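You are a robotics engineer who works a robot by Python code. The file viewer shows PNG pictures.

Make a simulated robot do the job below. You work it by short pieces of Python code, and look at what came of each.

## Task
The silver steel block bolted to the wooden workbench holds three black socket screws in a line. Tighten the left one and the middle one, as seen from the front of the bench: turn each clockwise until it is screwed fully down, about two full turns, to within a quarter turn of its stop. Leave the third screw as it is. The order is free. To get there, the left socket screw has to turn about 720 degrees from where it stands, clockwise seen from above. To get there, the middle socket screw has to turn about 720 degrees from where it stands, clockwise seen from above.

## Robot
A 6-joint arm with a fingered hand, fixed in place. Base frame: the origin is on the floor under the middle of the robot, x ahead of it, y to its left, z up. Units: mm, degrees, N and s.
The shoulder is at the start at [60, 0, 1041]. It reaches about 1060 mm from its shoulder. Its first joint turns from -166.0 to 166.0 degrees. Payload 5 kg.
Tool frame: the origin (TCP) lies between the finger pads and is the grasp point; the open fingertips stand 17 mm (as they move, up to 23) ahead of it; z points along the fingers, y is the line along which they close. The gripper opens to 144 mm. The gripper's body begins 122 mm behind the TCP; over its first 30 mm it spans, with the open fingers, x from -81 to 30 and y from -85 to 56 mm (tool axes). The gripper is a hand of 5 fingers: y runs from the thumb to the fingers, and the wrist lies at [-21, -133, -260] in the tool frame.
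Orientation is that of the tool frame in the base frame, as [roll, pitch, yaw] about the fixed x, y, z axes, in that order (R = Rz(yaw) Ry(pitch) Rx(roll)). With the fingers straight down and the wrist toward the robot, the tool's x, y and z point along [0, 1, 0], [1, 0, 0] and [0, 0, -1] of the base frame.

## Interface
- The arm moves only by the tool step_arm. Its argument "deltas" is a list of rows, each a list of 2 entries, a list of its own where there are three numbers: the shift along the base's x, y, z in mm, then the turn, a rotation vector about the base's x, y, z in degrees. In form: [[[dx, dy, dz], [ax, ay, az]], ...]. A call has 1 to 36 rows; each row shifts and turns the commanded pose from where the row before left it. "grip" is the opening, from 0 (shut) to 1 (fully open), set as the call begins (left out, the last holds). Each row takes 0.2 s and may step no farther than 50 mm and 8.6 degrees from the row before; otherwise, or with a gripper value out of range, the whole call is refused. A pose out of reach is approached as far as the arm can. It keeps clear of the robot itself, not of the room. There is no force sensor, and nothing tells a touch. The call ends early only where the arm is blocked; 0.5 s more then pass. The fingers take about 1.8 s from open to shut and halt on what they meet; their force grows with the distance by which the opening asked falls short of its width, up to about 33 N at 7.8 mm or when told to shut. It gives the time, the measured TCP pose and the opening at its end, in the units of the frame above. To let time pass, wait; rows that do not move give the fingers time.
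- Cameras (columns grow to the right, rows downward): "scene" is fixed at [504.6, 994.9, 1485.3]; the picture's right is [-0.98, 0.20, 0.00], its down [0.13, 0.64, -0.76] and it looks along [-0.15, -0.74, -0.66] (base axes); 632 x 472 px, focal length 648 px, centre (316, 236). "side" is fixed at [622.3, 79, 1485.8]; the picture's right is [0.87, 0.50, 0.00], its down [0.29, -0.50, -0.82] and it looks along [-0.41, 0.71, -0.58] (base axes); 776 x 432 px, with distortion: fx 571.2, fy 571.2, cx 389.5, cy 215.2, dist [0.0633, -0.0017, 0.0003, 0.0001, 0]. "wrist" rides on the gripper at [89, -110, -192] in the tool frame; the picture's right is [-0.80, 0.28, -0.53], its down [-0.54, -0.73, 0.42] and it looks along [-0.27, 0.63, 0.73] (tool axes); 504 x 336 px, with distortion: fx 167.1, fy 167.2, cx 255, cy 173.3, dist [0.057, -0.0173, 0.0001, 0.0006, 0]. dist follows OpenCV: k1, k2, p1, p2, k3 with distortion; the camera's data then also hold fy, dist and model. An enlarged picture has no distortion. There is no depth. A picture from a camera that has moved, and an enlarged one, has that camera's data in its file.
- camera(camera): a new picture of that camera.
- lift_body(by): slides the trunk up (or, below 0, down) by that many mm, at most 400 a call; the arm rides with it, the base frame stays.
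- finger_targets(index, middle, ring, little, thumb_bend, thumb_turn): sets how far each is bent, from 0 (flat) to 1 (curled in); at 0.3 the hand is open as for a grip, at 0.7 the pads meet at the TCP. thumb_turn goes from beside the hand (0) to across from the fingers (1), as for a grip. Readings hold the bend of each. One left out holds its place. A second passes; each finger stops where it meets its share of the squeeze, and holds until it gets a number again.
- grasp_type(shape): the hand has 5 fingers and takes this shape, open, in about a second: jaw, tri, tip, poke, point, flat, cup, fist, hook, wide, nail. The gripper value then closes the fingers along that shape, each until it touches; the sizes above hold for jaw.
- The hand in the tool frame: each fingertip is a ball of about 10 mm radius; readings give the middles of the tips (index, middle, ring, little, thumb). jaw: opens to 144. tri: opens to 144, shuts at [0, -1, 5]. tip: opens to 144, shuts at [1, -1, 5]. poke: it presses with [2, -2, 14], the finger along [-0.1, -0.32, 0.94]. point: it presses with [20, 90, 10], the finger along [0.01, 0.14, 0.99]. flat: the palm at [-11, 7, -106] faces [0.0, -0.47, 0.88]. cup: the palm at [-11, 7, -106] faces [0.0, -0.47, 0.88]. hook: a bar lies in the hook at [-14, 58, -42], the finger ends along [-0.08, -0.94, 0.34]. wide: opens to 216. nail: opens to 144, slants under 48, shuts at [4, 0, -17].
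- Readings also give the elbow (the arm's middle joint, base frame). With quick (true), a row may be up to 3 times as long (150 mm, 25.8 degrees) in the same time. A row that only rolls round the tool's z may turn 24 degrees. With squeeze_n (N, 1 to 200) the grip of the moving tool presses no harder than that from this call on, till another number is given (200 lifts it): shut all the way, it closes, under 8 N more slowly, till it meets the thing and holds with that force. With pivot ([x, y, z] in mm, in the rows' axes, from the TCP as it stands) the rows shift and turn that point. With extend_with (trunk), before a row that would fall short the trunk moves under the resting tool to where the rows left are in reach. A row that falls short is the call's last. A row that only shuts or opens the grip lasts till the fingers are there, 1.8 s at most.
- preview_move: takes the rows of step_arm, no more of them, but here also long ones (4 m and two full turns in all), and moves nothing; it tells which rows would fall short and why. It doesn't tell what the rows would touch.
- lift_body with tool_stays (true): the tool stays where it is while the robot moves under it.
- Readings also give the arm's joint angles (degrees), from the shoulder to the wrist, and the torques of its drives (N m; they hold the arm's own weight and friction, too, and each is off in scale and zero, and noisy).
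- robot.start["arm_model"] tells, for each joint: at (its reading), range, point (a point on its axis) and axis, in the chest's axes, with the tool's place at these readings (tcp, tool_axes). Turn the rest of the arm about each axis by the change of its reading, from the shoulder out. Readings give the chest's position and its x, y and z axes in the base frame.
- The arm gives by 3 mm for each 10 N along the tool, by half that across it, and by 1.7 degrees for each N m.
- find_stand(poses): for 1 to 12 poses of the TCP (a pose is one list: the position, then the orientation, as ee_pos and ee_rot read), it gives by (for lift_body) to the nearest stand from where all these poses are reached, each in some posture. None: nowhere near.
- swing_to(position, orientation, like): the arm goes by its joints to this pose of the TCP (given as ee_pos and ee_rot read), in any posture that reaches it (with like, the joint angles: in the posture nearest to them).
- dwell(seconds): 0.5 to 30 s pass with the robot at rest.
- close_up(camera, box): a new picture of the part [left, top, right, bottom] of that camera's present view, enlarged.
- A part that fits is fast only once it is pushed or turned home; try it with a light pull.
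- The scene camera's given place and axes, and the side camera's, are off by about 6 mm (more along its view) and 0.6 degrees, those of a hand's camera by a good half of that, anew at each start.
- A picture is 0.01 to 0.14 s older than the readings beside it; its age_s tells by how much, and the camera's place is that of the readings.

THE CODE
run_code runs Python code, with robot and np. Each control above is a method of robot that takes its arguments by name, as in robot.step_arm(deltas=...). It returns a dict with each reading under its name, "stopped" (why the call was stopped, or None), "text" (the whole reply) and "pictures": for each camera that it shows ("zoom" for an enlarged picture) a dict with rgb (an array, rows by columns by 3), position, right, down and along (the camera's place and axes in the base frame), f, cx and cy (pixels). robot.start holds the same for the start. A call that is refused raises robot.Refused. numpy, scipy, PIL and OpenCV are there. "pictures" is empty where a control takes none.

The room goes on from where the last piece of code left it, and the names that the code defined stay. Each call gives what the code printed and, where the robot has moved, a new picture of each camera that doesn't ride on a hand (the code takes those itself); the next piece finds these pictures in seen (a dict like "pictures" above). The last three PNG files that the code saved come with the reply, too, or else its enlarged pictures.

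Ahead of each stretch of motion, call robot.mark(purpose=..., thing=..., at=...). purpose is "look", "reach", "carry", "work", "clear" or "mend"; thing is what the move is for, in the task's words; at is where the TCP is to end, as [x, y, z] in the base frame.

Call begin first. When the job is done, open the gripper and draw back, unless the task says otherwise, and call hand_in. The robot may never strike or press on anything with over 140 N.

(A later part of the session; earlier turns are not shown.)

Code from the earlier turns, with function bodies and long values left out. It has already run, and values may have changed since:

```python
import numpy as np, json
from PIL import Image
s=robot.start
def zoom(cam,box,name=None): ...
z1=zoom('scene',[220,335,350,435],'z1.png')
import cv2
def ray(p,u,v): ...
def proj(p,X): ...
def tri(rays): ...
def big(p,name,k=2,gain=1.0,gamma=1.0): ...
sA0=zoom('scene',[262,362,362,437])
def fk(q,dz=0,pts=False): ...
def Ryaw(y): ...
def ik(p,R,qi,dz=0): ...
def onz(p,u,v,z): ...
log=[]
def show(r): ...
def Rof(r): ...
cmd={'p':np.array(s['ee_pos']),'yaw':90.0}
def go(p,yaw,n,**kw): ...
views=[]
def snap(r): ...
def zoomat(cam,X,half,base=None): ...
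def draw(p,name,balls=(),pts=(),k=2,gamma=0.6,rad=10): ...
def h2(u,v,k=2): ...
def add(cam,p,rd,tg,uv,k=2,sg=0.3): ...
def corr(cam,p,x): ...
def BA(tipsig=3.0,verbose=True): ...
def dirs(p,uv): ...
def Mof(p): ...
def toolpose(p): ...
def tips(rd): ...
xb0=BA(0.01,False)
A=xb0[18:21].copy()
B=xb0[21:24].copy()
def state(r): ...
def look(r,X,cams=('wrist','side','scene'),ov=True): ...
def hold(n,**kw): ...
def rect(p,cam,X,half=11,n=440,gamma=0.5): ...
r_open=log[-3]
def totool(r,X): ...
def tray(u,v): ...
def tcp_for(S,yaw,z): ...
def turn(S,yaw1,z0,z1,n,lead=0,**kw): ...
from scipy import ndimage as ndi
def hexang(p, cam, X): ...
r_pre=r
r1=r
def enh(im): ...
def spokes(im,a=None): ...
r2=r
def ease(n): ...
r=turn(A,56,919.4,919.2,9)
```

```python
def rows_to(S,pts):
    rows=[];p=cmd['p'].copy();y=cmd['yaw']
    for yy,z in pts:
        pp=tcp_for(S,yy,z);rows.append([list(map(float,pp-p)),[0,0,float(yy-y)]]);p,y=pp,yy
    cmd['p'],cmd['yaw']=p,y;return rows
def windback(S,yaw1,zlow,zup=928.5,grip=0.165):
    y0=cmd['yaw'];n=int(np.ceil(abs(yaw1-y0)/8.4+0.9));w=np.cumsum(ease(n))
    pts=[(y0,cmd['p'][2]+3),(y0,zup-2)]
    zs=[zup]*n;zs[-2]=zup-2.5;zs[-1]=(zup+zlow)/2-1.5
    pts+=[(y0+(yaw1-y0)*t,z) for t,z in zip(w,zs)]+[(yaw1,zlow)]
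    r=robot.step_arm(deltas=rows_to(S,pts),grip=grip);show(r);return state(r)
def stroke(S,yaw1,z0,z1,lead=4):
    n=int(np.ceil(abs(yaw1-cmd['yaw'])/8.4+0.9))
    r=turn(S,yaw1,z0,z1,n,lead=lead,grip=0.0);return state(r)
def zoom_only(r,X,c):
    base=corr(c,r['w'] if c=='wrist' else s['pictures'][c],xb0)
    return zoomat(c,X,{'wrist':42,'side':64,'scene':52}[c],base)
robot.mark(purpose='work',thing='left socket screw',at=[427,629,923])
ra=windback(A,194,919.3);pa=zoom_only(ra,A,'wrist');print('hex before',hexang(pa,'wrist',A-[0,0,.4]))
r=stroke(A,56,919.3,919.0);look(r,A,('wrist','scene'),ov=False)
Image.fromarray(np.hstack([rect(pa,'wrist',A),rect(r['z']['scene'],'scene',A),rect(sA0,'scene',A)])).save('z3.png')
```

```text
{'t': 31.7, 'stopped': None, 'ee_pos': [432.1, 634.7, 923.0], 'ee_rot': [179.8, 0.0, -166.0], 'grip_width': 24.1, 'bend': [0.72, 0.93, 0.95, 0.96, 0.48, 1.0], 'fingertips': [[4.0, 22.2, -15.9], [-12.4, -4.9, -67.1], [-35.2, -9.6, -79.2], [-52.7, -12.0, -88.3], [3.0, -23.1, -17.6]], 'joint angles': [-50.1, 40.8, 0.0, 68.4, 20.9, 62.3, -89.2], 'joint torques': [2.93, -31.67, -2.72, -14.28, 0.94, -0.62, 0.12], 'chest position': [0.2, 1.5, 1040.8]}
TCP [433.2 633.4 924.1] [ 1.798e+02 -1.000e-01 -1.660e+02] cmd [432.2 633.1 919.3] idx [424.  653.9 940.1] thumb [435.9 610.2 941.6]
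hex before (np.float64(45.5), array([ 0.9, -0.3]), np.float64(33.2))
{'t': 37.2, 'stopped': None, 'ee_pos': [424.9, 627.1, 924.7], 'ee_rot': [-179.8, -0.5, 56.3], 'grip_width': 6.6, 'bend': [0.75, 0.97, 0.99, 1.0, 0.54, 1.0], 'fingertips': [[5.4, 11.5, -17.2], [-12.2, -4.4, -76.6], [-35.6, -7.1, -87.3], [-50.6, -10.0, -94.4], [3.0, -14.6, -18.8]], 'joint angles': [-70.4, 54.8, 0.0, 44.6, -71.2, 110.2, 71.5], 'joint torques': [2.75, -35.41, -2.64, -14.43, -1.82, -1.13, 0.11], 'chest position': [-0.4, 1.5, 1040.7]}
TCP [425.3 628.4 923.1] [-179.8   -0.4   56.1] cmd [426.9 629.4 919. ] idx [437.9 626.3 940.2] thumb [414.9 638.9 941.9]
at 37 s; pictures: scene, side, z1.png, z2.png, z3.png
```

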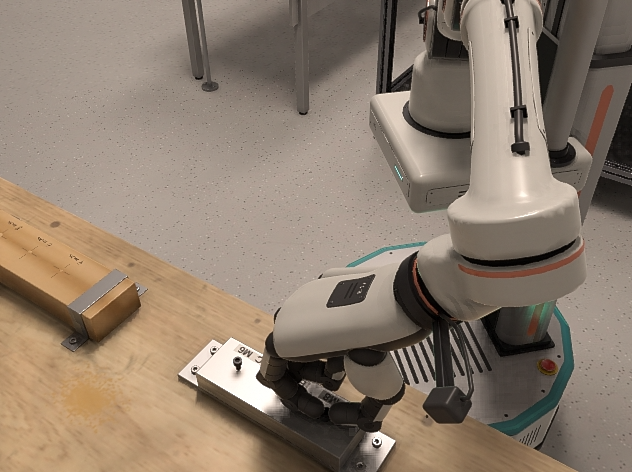

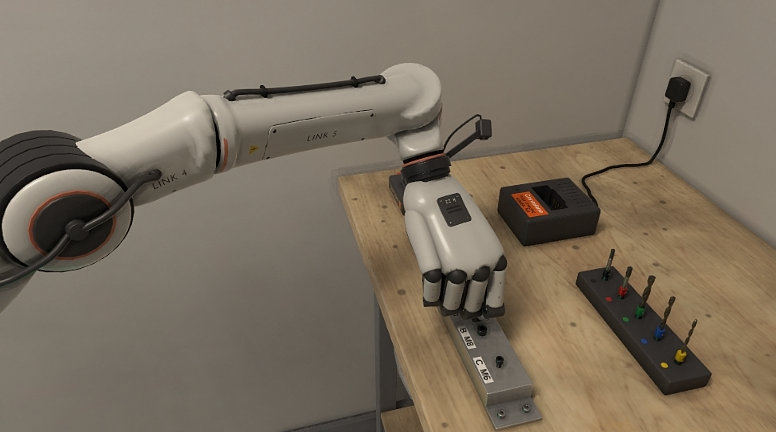

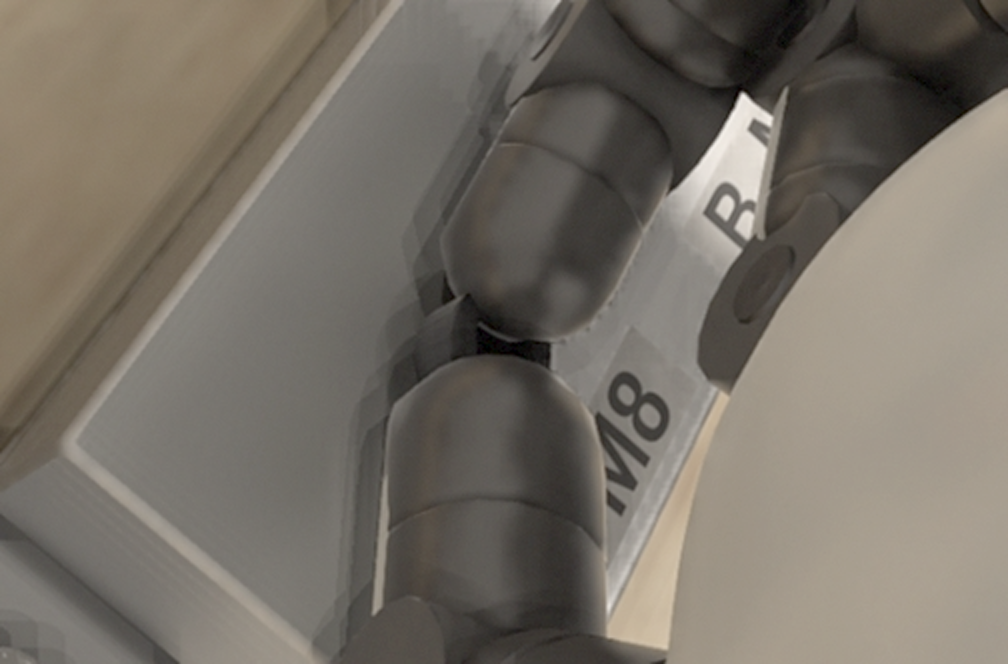

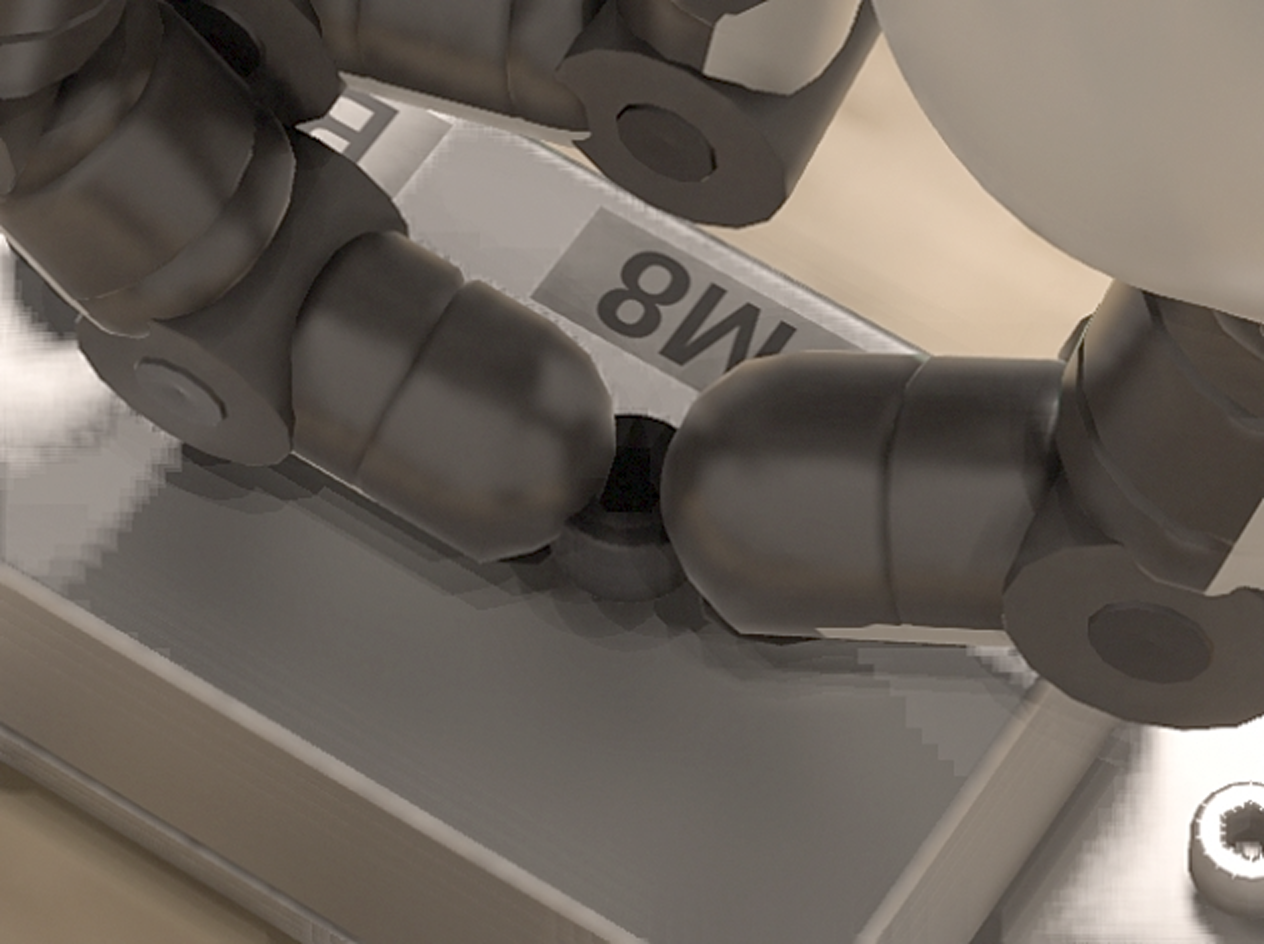

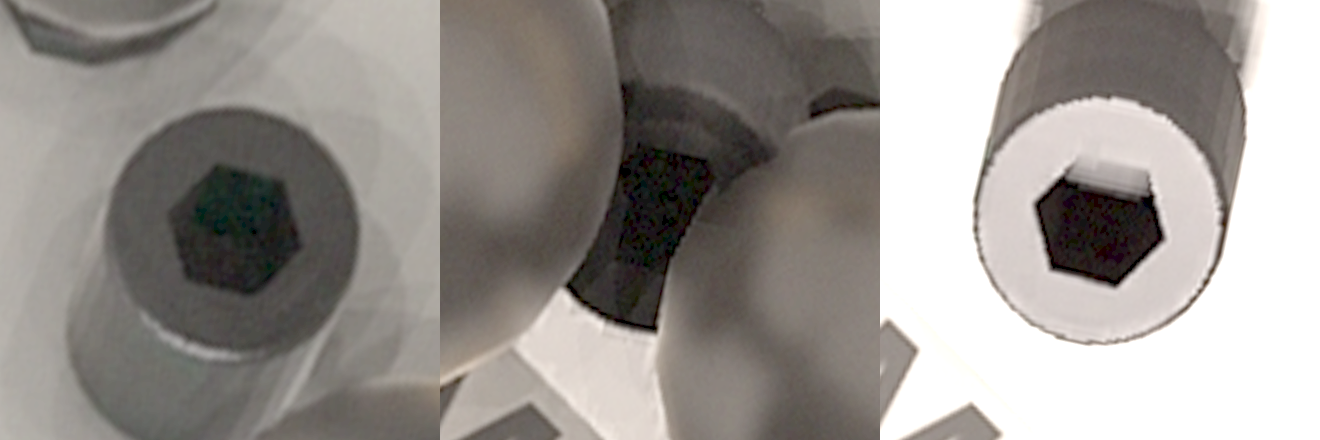

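```python
def rimpos(p,X,offs=np.linspace(-1.2,1.2,13)):
    q=corr('scene',p,xb0);g=cv2.cvtColor(p['rgb'],cv2.COLOR_RGB2GRAY).astype(float)
    u=X-q['position'];el=np.arctan2(-u[2],np.hypot(*u[:2]));u[2]=0;u/=np.linalg.norm(u);w=np.array([-u[1],u[0],0])
    t=np.arange(-2.8,1.5,0.02);out=[]
    for o in offs:
        P=X+o*w+(np.sqrt(6.5**2-o*o)+t)[:,None]*u
        uv=proj(q,P);pr=ndi.map_coordinates(g,[uv[:,1],uv[:,0]],order=3)
        gr=ndi.gaussian_filter1d(pr,6,order=1);i=gr.argmax()
        lo,hi=max(i-15,0),i+16;ww=np.clip(gr[lo:hi],0,None)**2
        out.append((t[lo:hi]*ww).sum()/ww.sum())
    return np.median(out)*np.tan(el),np.std(out)
A0z=rimpos(sA0,A)[0];B0z=rimpos(sA0,B)[0]
print(rimpos(sA0,A),rimpos(z1,A),rimpos(views[0]['zs'],A),rimpos(sA0,B),rimpos(z1,B))
for q in log:
    if 'z' in q and 'scene' in q['z'] and q['t']>26:
        d=A0z-rimpos(q['z']['scene'],A)[0];print(q['t'],round(d,2),round(d/1.25*360))
```

```text
(np.float64(-0.21278009509061466), np.float64(0.0207786707900703)) (np.float64(-0.17440159206399403), np.float64(0.02609411836315481)) (np.float64(-0.09369377198832521), np.float64(0.0351747150595421)) (np.float64(-0.17863631788142662), np.float64(0.025242942228837464)) (np.float64(-0.21013458266220766), np.float64(0.04119321063139834))
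27.1 0.46 133
37.2 0.94 270
at 37 s; pictures: none, as the robot has not moved
```

```python
def cycle(S,S0z,zl,y0=194,y1=56,drop=0):
    ra=windback(S,y0,zl);pa=zoom_only(ra,S,'wrist');print('hex before',hexang(pa,'wrist',S-[0,0,drop]))
    r=stroke(S,y1,zl,zl-0.4);look(r,S,('wrist','scene'),ov=False)
    d=S0z-rimpos(r['z']['scene'],S-[0,0,drop])[0]+drop;print('drop',round(d,2),round(d/1.25*360))
    Image.fromarray(np.hstack([rect(pa,'wrist',S-[0,0,drop]),enh(rect(r['z']['scene'],'scene',S-[0,0,d])),enh(rect(r['z']['wrist'],'wrist',S-[0,0,d]))])).save('z3.png')
    return r
r=cycle(A,A0z,918.0,drop=0.85)
```

```text
{'t': 42.0, 'stopped': None, 'ee_pos': [430.5, 633.7, 923.2], 'ee_rot': [179.8, -0.1, -165.9], 'grip_width': 25.1, 'bend': [0.72, 0.93, 0.95, 0.96, 0.48, 1.0], 'fingertips': [[4.6, 21.8, -16.8], [-12.5, -6.4, -66.6], [-34.8, -10.3, -79.2], [-51.8, -11.5, -88.5], [1.2, -23.6, -18.0]], 'joint angles': [-50.0, 40.8, 0.0, 68.4, 20.9, 62.4, -89.4], 'joint torques': [3.21, -31.51, -2.07, -13.47, 0.77, -0.46, 0.11], 'chest position': [0.2, 1.4, 1040.8]}
TCP [432.3 632.5 924. ] [ 179.8   -0.2 -165.8] cmd [432.2 633.1 918. ] idx [422.6 652.5 940.9] thumb [437.  609.3 941.9]
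hex before (np.float64(46.5), array([ 0.6, -0.5]), np.float64(31.7))
{'t': 46.9, 'stopped': None, 'ee_pos': [423.9, 628.8, 923.7], 'ee_rot': [-179.7, -0.4, 56.1], 'grip_width': 7.2, 'bend': [0.74, 0.97, 0.99, 1.0, 0.54, 1.0], 'fingertips': [[5.0, 11.9, -16.6], [-11.1, -4.7, -76.3], [-34.4, -8.4, -86.4], [-51.6, -9.7, -95.4], [2.5, -14.3, -18.3]], 'joint angles': [-70.4, 54.9, 0.0, 44.3, -71.2, 110.4, 71.5], 'joint torques': [2.22, -34.27, -2.28, -13.39, -1.68, -1.05, 0.11], 'chest position': [-0.2, 1.6, 1040.7]}
TCP [424.6 629.3 923.4] [-179.6   -0.4   56.1] cmd [426.9 629.4 917.6] idx [437.3 626.6 940. ] thumb [414.2 639.2 941.9]
drop 1.32 381
at 47 s; pictures: scene, side, z1.png, z2.png, z3.png
```

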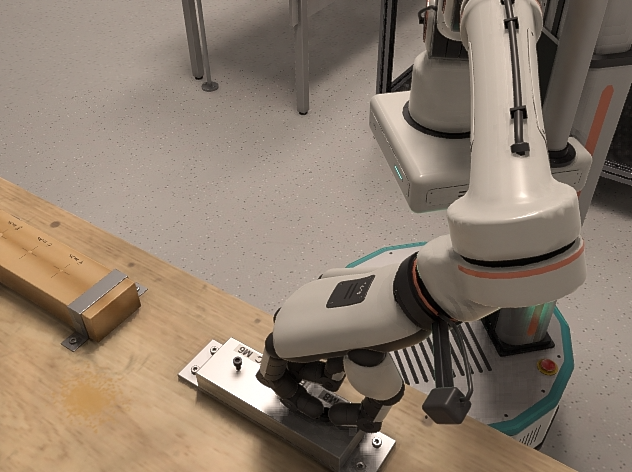

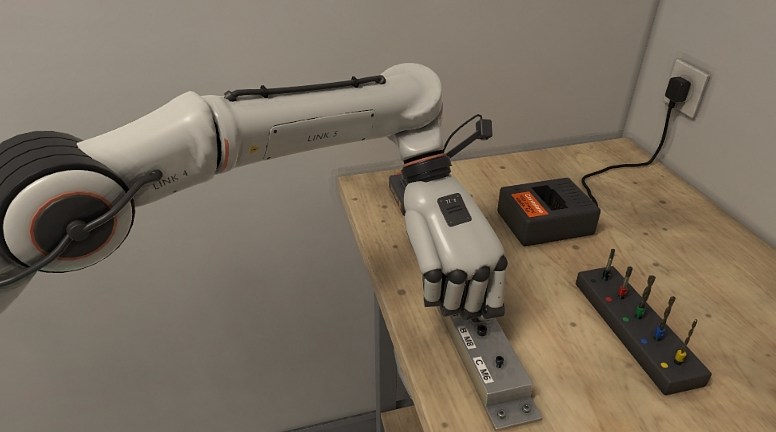

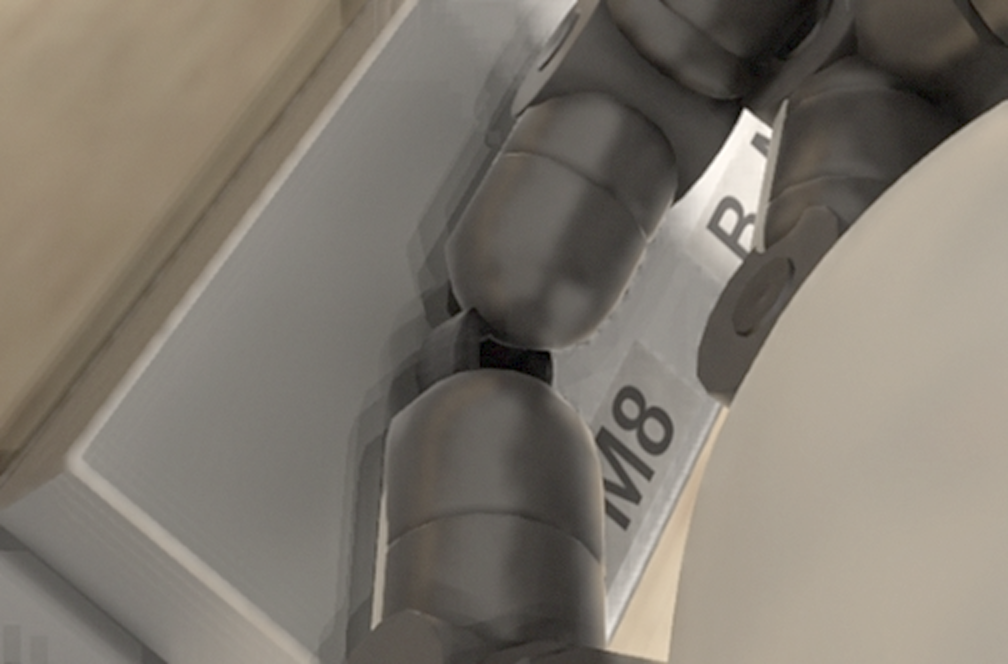

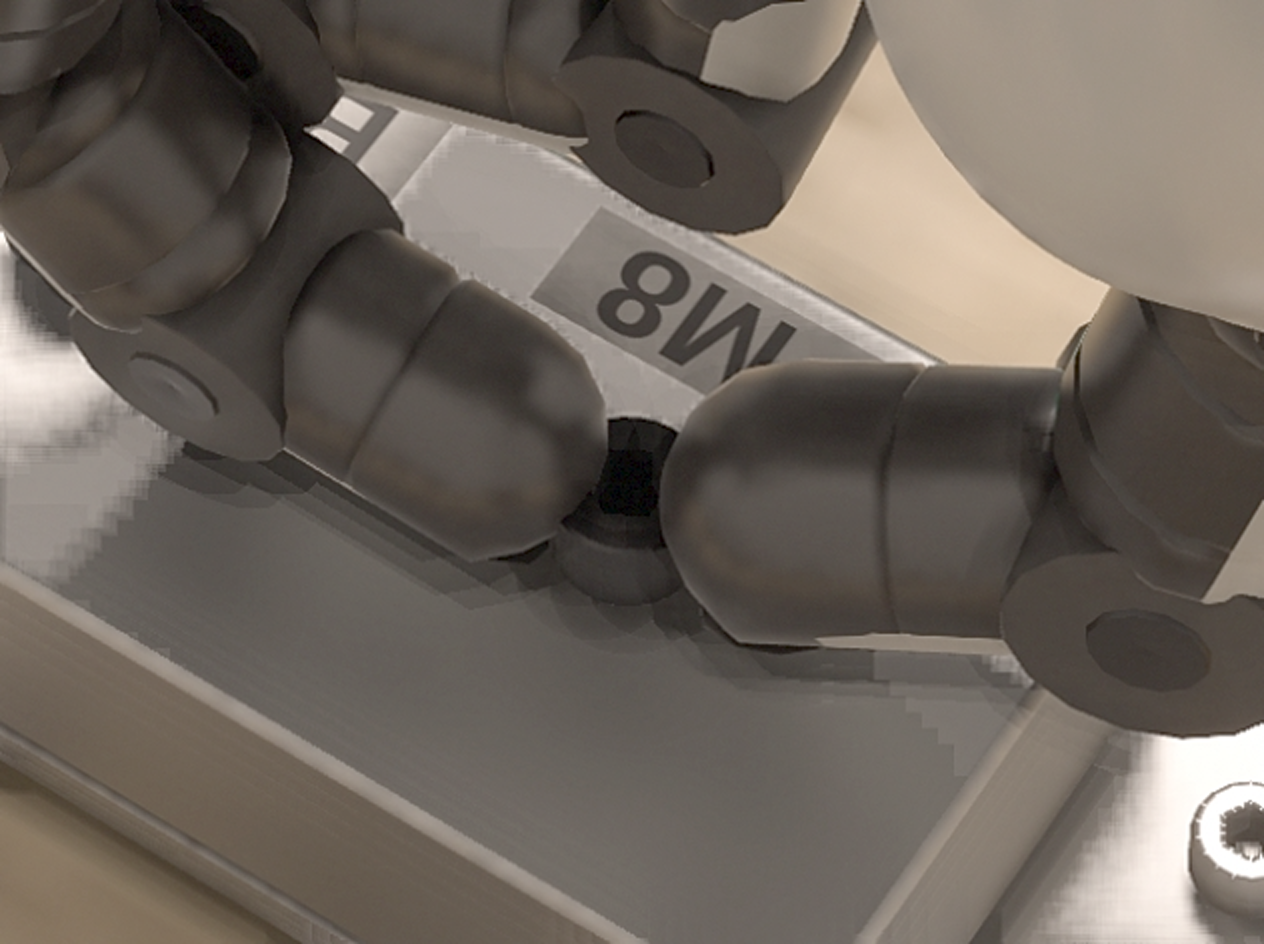

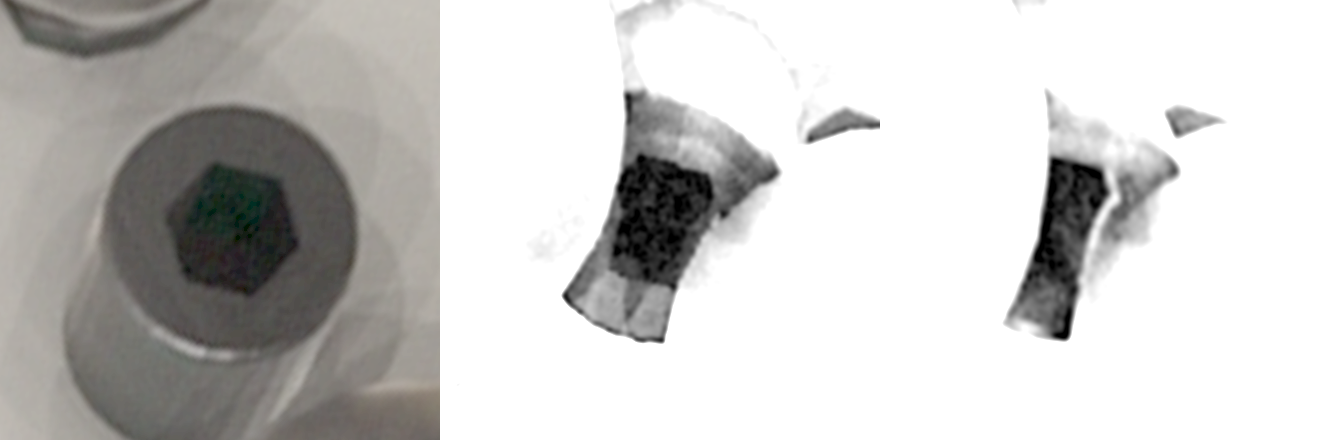

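```python
r=cycle(A,A0z,917.5,drop=1.27)
```

```text
{'t': 51.6, 'stopped': None, 'ee_pos': [431.7, 634.7, 923.3], 'ee_rot': [179.5, 0.2, -165.9], 'grip_width': 23.6, 'bend': [0.72, 0.93, 0.95, 0.96, 0.48, 1.0], 'fingertips': [[4.4, 21.0, -17.0], [-12.7, -5.8, -67.0], [-34.8, -10.4, -79.1], [-51.9, -13.1, -88.1], [1.9, -22.6, -18.3]], 'joint angles': [-50.1, 40.7, 0.0, 68.7, 21.3, 62.0, -89.6], 'joint torques': [2.66, -30.3, -2.61, -13.63, 0.88, -0.54, 0.11], 'chest position': [0.2, 1.4, 1040.8]}
TCP [432.4 633.6 922.7] [ 179.6    0.2 -165.9] cmd [432.2 633.1 917.5] idx [423.  652.8 939.8] thumb [436.  611.1 940.8]
hex before (np.float64(43.8), array([-0.2, -0.9]), np.float64(34.7))
{'t': 56.3, 'stopped': None, 'ee_pos': [426.4, 628.9, 922.3], 'ee_rot': [-180.0, -0.3, 56.2], 'grip_width': 6.8, 'bend': [0.74, 1.0, 1.0, 1.0, 0.54, 1.0], 'fingertips': [[5.4, 11.5, -17.4], [-12.5, -2.4, -83.2], [-35.8, -5.9, -93.2], [-52.6, -8.4, -100.5], [1.3, -14.1, -19.3]], 'joint angles': [-70.4, 54.9, 0.0, 44.4, -71.5, 110.3, 71.5], 'joint torques': [2.3, -33.59, -2.62, -13.27, -1.08, -1.1, 0.17], 'chest position': [-0.2, 1.7, 1040.7]}
TCP [427.2 629.1 923.6] [179.9  -0.3  56.2] cmd [426.9 629.4 917.1] idx [439.7 627.1 941. ] thumb [416.2 637.9 942.9]
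drop 1.74 501
at 56 s; pictures: scene, side, z1.png, z2.png, z3.png
```

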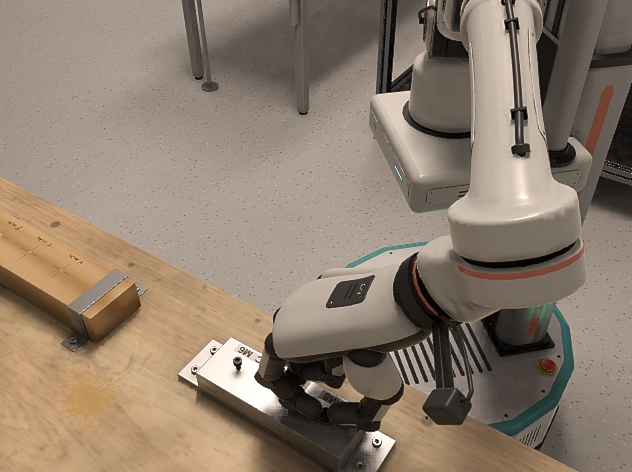

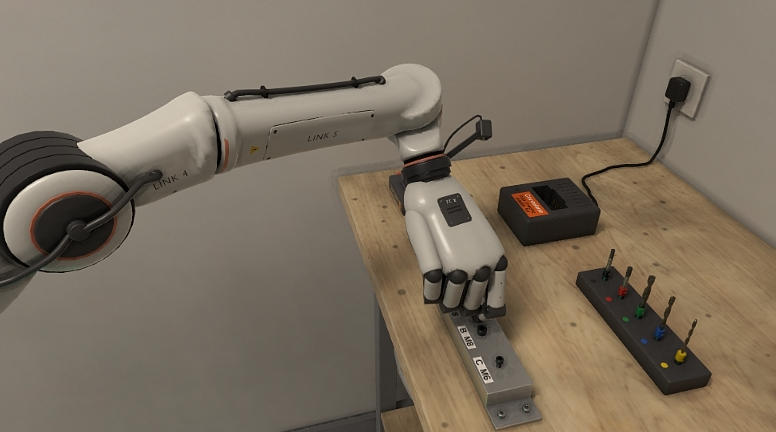

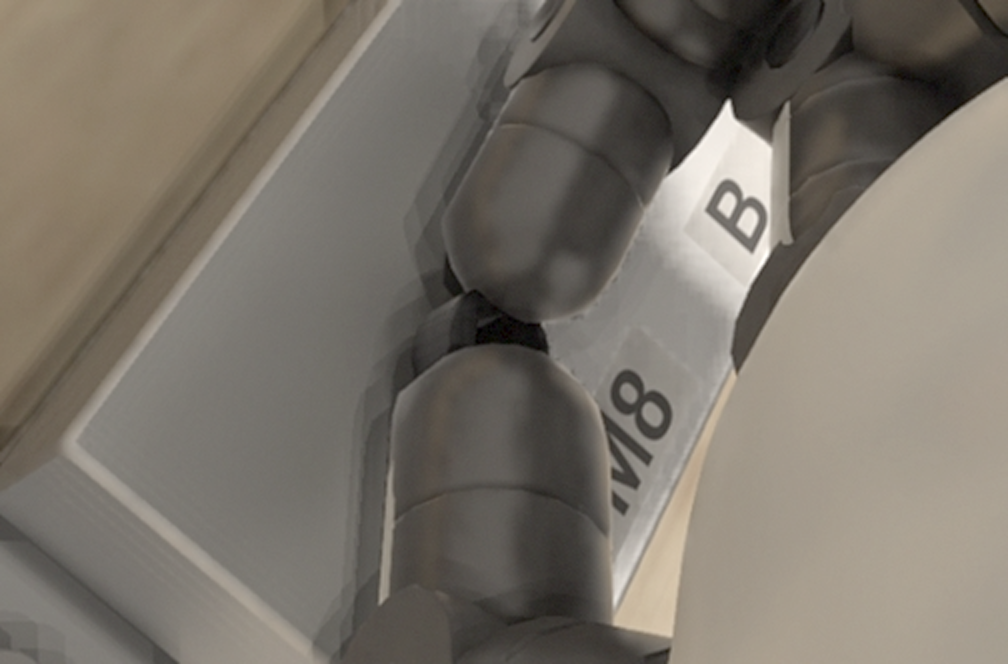

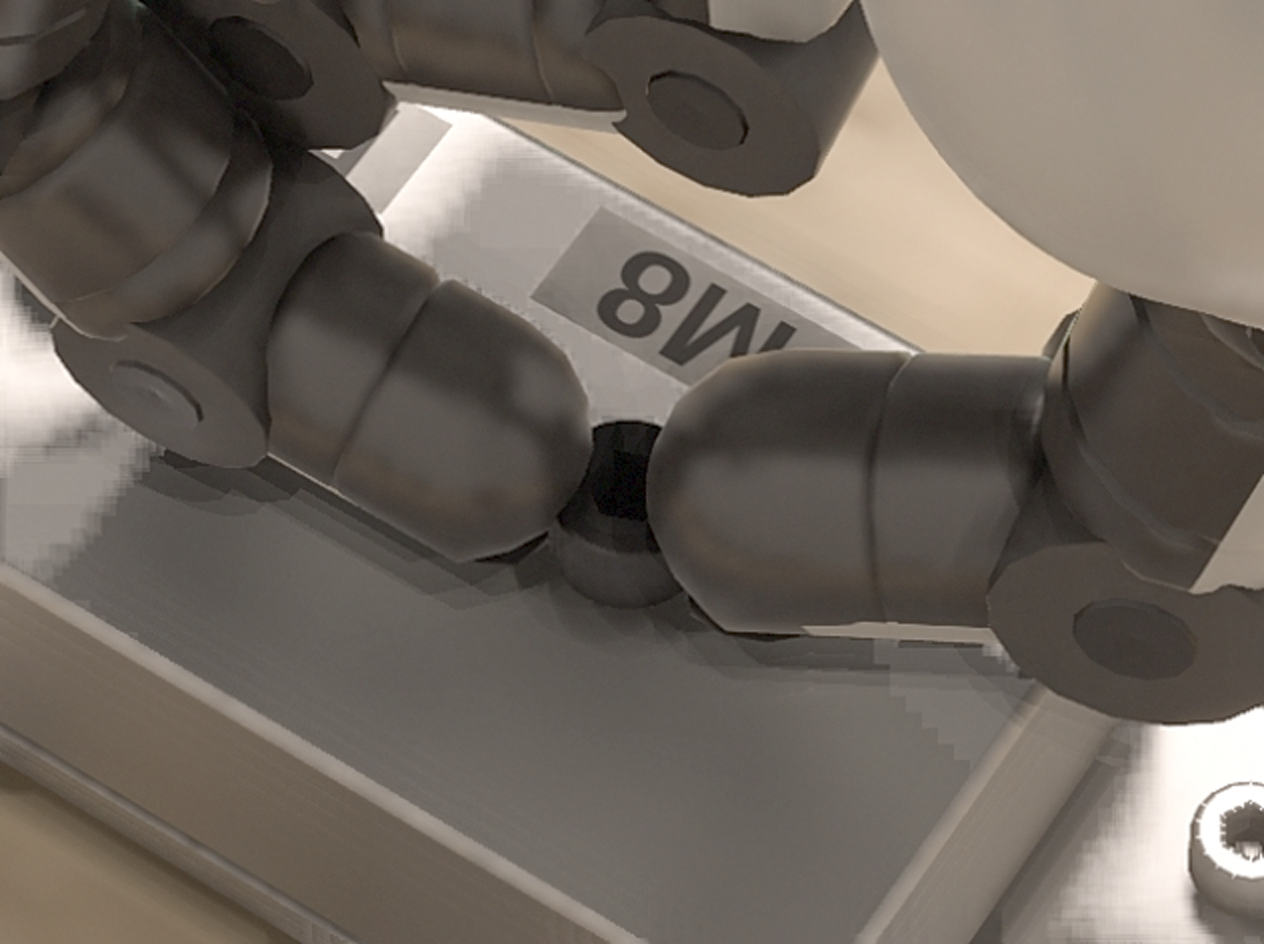

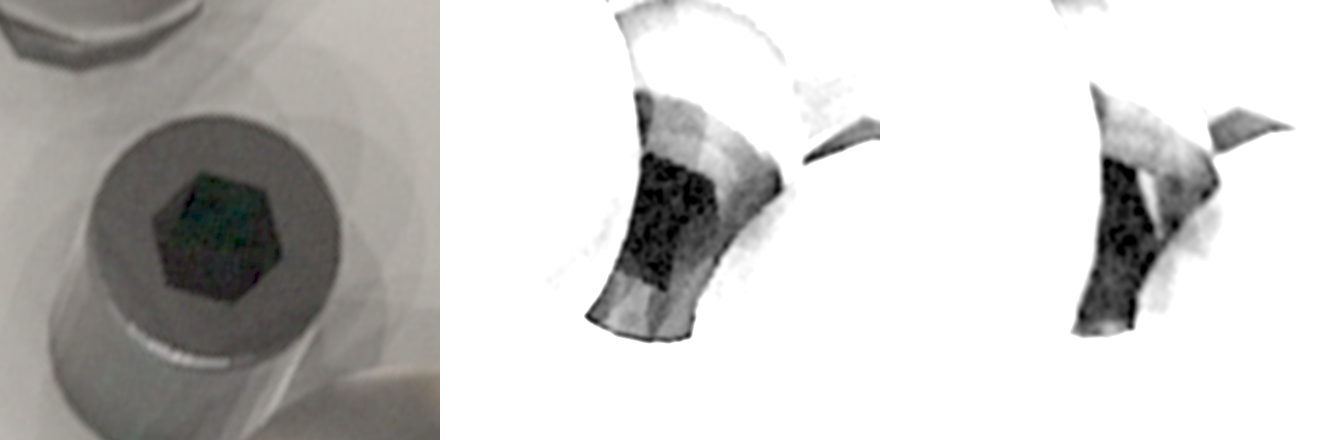

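```python
r=cycle(A,A0z,917.0,drop=1.7)
```

```text
{'t': 61.1, 'stopped': None, 'ee_pos': [431.9, 632.6, 924.1], 'ee_rot': [179.9, 0.2, -166.0], 'grip_width': 23.5, 'bend': [0.72, 0.93, 0.95, 0.96, 0.49, 1.0], 'fingertips': [[4.0, 21.7, -16.6], [-12.9, -4.7, -66.3], [-36.0, -10.0, -78.6], [-52.6, -12.2, -87.5], [2.9, -23.4, -18.3]], 'joint angles': [-50.1, 40.7, 0.0, 68.6, 20.8, 62.1, -89.0], 'joint torques': [2.27, -30.83, -1.85, -13.48, 0.88, -0.51, 0.12], 'chest position': [0.2, 1.4, 1040.8]}
TCP [433.3 633.1 923.3] [ 180.     0.2 -166.2] cmd [432.2 633.1 917. ] idx [424.2 653.2 939.9] thumb [436.  609.6 941.5]
hex before (np.float64(36.4), array([ 0.5, -0.5]), np.float64(34.7))
{'t': 65.8, 'stopped': None, 'ee_pos': [426.1, 628.7, 923.1], 'ee_rot': [179.7, -0.2, 56.1], 'grip_width': 7.0, 'bend': [0.74, 1.0, 1.0, 1.0, 0.54, 1.0], 'fingertips': [[5.3, 13.1, -17.1], [-12.1, -2.9, -83.0], [-36.0, -6.9, -92.9], [-52.4, -8.0, -100.2], [1.9, -14.2, -17.7]], 'joint angles': [-70.5, 55.5, 0.0, 43.5, -72.2, 111.2, 70.9], 'joint torques': [1.53, -35.08, -2.45, -14.31, -1.28, -0.99, 0.16], 'chest position': [-0.1, 1.7, 1040.7]}
TCP [427.4 629.4 923. ] [179.6  -0.3  56.1] cmd [426.9 629.4 916.6] idx [441.1 626.5 940.2] thumb [416.5 638.9 940.6]
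drop 2.2 635
at 66 s; pictures: scene, side, z1.png, z2.png, z3.png
```

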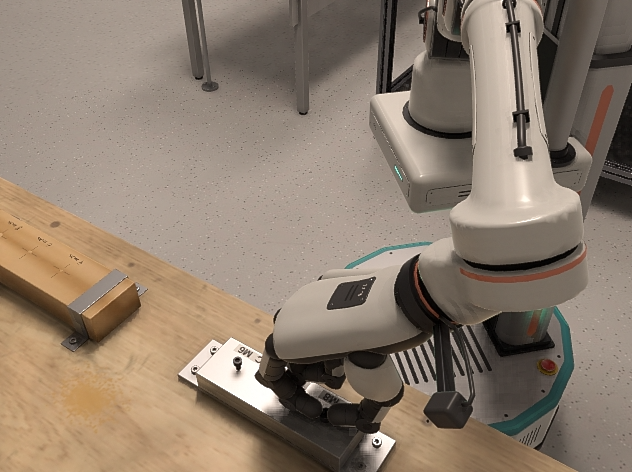

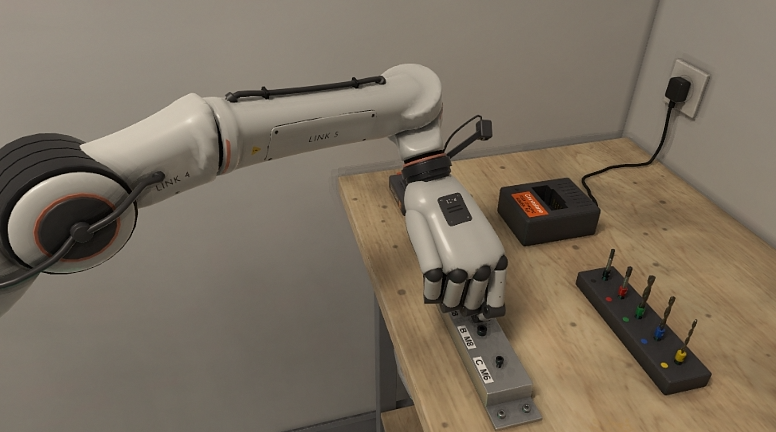

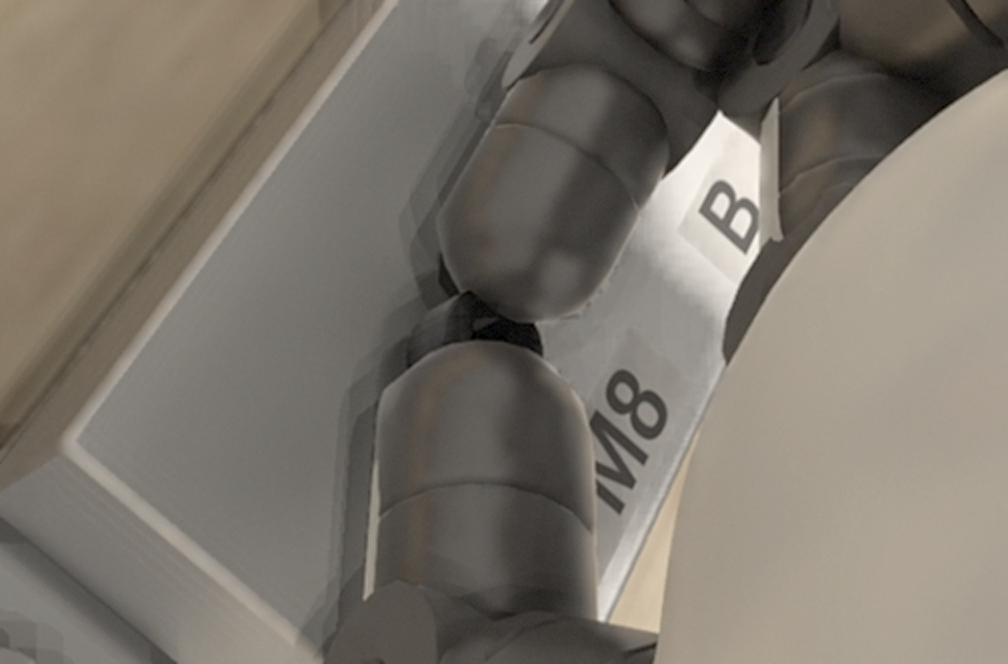

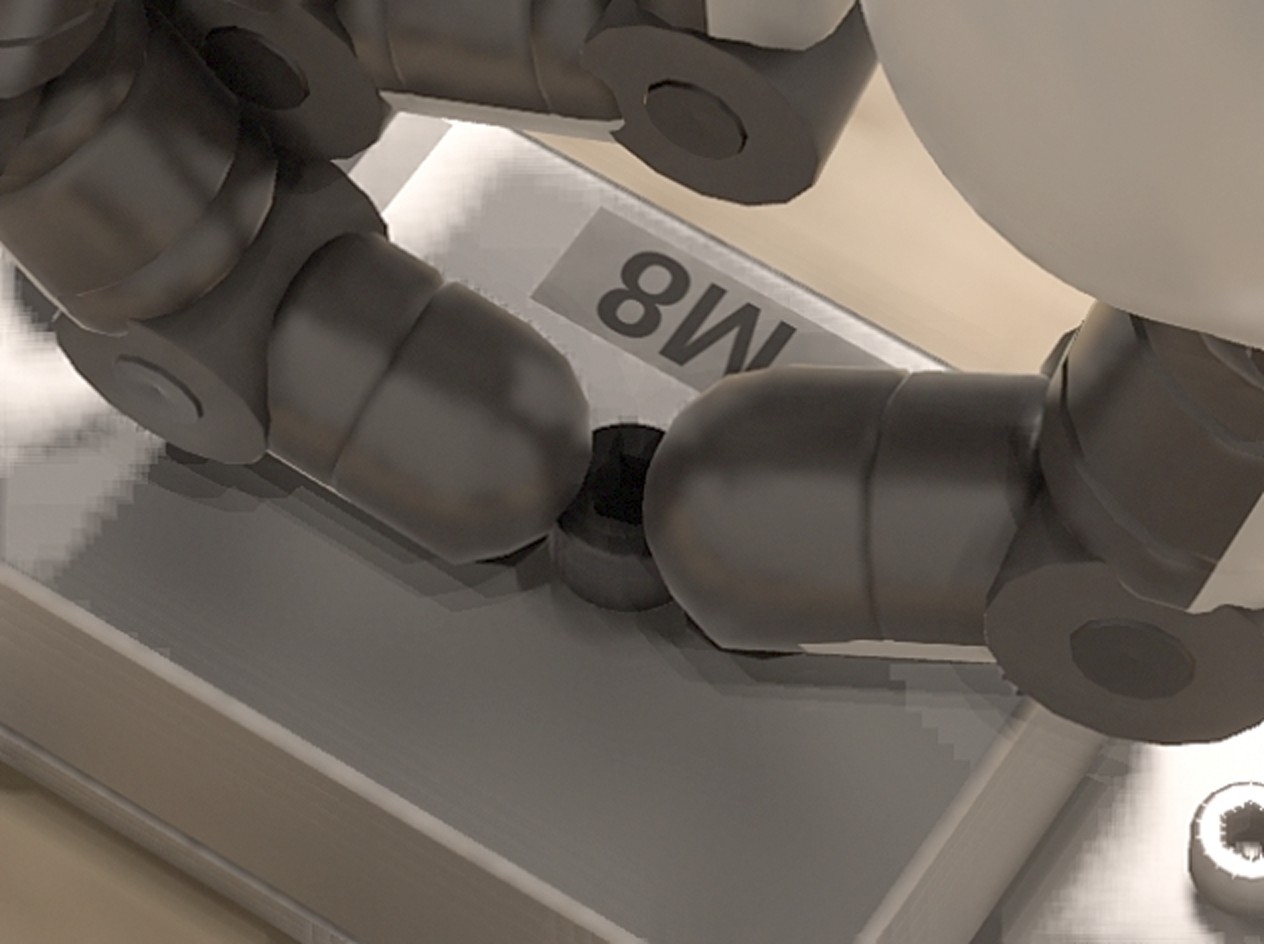

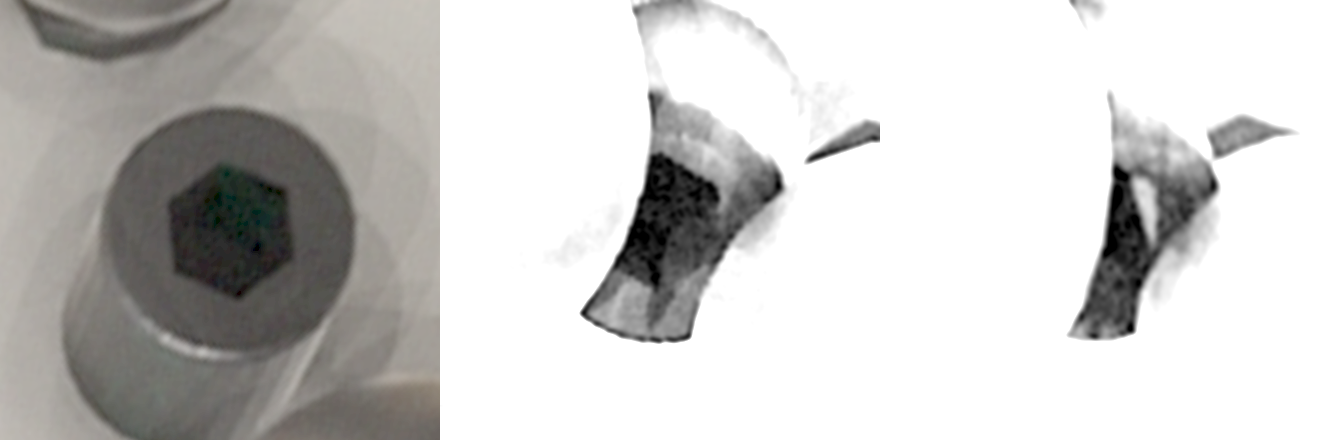

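```python
r=cycle(A,A0z,917.0,drop=2.15)
```

```text
{'t': 70.5, 'stopped': None, 'ee_pos': [431.4, 634.4, 923.4], 'ee_rot': [179.9, 0.2, -166.3], 'grip_width': 24.4, 'bend': [0.72, 0.93, 0.95, 0.96, 0.48, 1.0], 'fingertips': [[3.5, 20.6, -17.0], [-11.8, -5.0, -67.4], [-36.7, -10.7, -78.1], [-51.7, -12.7, -88.2], [3.2, -22.8, -18.4]], 'joint angles': [-50.1, 40.5, 0.0, 68.9, 21.0, 61.7, -88.9], 'joint torques': [3.03, -32.43, -2.03, -13.66, 1.09, -0.66, 0.07], 'chest position': [0.2, 1.4, 1040.7]}
TCP [432.2 632.5 923.7] [ 179.9    0.2 -166.3] cmd [432.2 633.1 917. ] idx [423.9 651.6 940.7] thumb [434.4 609.5 942.1]
hex before (np.float64(29.9), array([ 0. , -0.4]), np.float64(35.3))
{'t': 75.3, 'stopped': None, 'ee_pos': [425.7, 629.8, 923.6], 'ee_rot': [179.9, 0.0, 56.2], 'grip_width': 5.7, 'bend': [0.74, 1.0, 1.0, 1.0, 0.54, 1.0], 'fingertips': [[5.8, 13.2, -15.8], [-12.0, -3.7, -84.5], [-36.1, -5.6, -93.2], [-52.7, -8.1, -100.0], [-0.7, -14.1, -17.2]], 'joint angles': [-70.5, 55.4, 0.0, 43.5, -71.8, 111.0, 70.7], 'joint torques': [1.55, -34.37, -2.66, -13.37, -1.51, -1.89, 0.41], 'chest position': [-0.3, 1.4, 1040.7]}
TCP [425.3 630.5 924.1] [-1.80e+02 -1.00e-01  5.63e+01] cmd [426.9 629.4 916.6] idx [439.5 627.9 939.9] thumb [413.2 637.7 941.3]
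drop 2.58 742
at 75 s; pictures: scene, side, z1.png, z2.png, z3.png
```

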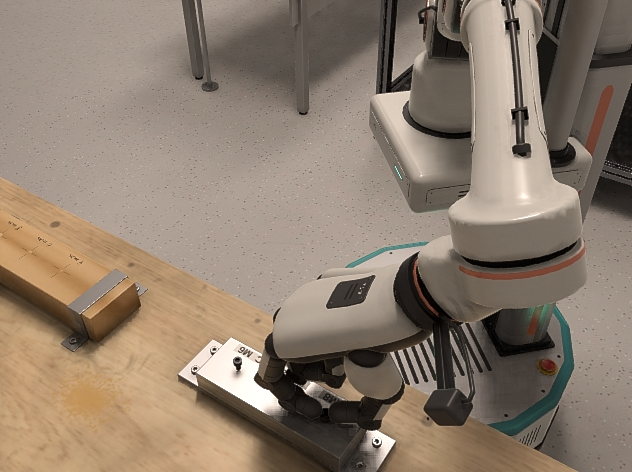

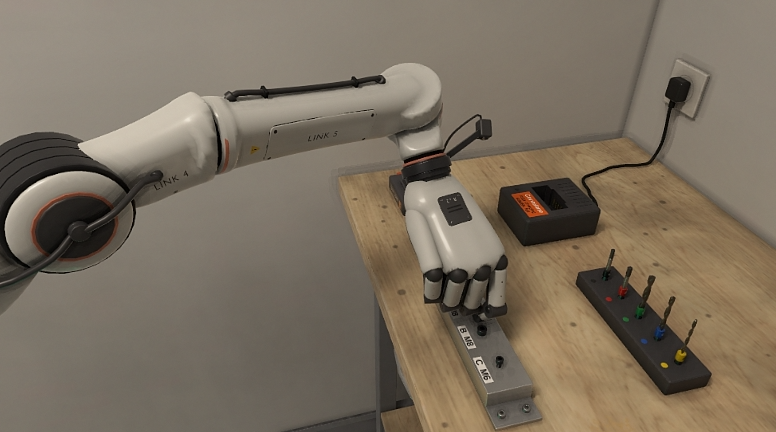

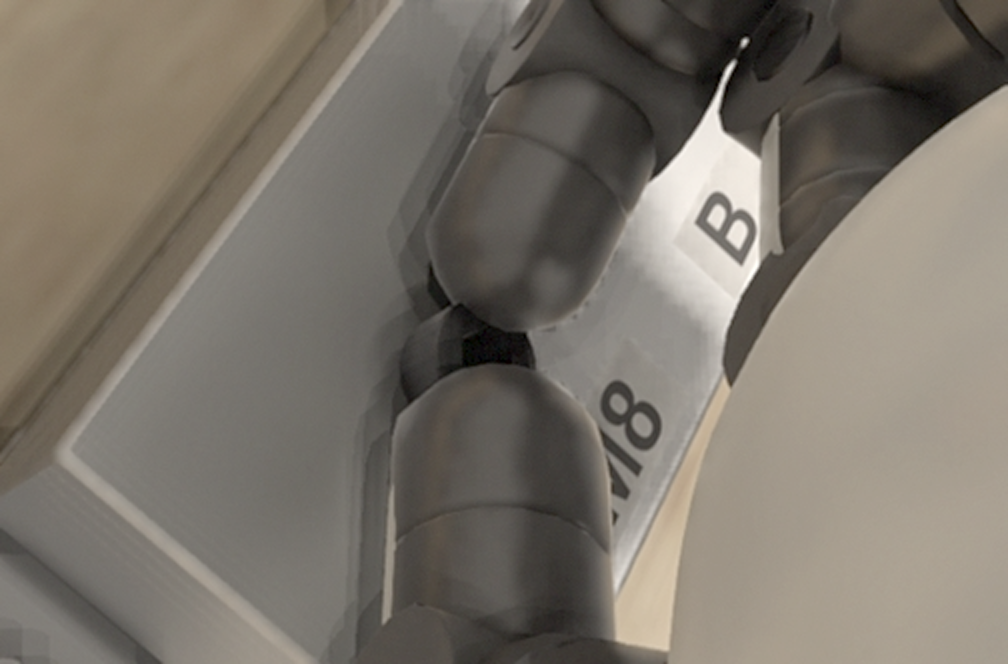

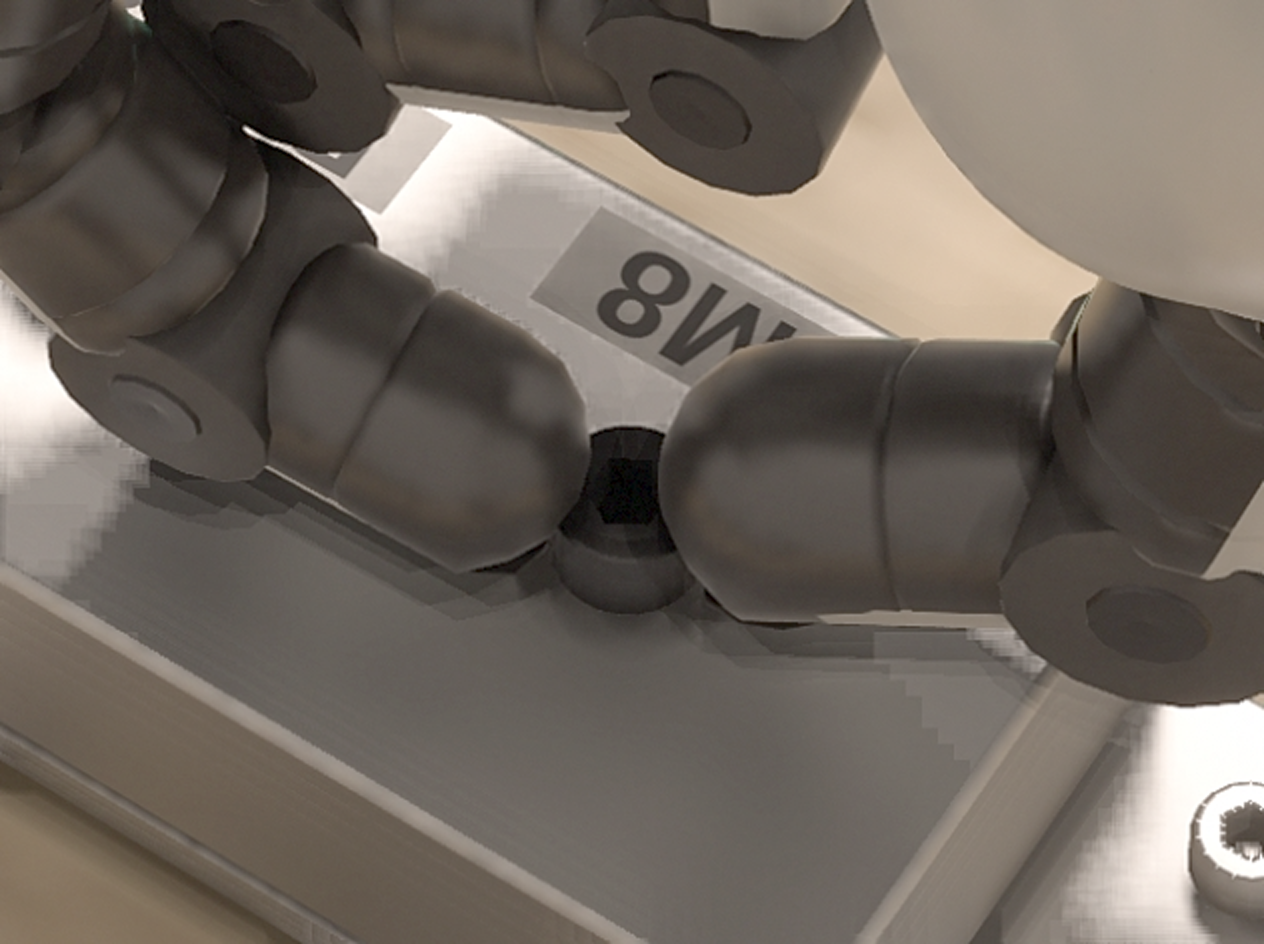

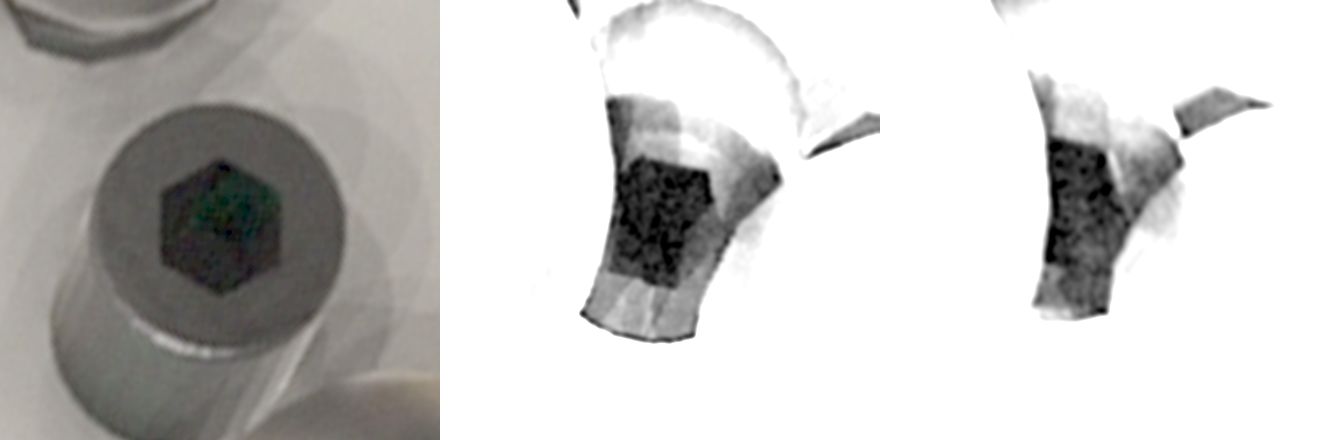

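```python
robot.mark(purpose='reach',thing='middle socket screw',at=[471,594,923])
def sm(t): t=np.clip(t,0,1);return 3*t*t-2*t**3
rows=rows_to(A,[(56,920.5),(56,928)])
n=18;w=np.cumsum(ease(n));y0=56
for i,t in enumerate(w):
    S=A+(B-A)*sm((t-0.12)/0.6)
    z=928+18*sm(t/0.16)-(946-927)*sm((t-0.72)/0.30)
    rows+=rows_to(S,[(y0+(195-y0)*t,z)])
rows+=rows_to(B,[(195,922),(195,918.5)])
r=robot.step_arm(deltas=rows,grip=0.165);show(r);state(r);look(r,B,('wrist','side'))
print(hexang(r['z']['wrist'],'wrist',B))
pA=zoom_only(r,A,'wrist');big(r['w'],'z3.png',2)
```

```text
{'t': 80.1, 'stopped': None, 'ee_pos': [470.0, 593.1, 923.7], 'ee_rot': [179.6, -0.1, -165.2], 'grip_width': 24.4, 'bend': [0.72, 0.93, 0.95, 0.96, 0.48, 1.0], 'fingertips': [[3.8, 21.4, -16.8], [-12.3, -5.7, -67.1], [-35.3, -9.0, -78.2], [-51.6, -10.9, -87.9], [3.1, -22.7, -17.2]], 'joint angles': [-45.1, 40.4, 0.0, 69.1, 21.1, 66.0, -95.9], 'joint torques': [3.13, -32.54, -2.7, -13.84, 1.36, -0.21, 0.05], 'chest position': [1.1, 2.9, 1040.5]}
TCP [470.2 593.3 923.9] [ 1.797e+02 -1.000e-01 -1.653e+02] cmd [470.8 594.1 918.5] idx [461.1 612.9 940.8] thumb [473.  570.5 940.9]
(np.float64(44.3), array([-0.2,  0. ]), np.float64(33.4))
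at 80 s; pictures: scene, side, z1.png, z2.png, z3.png
```

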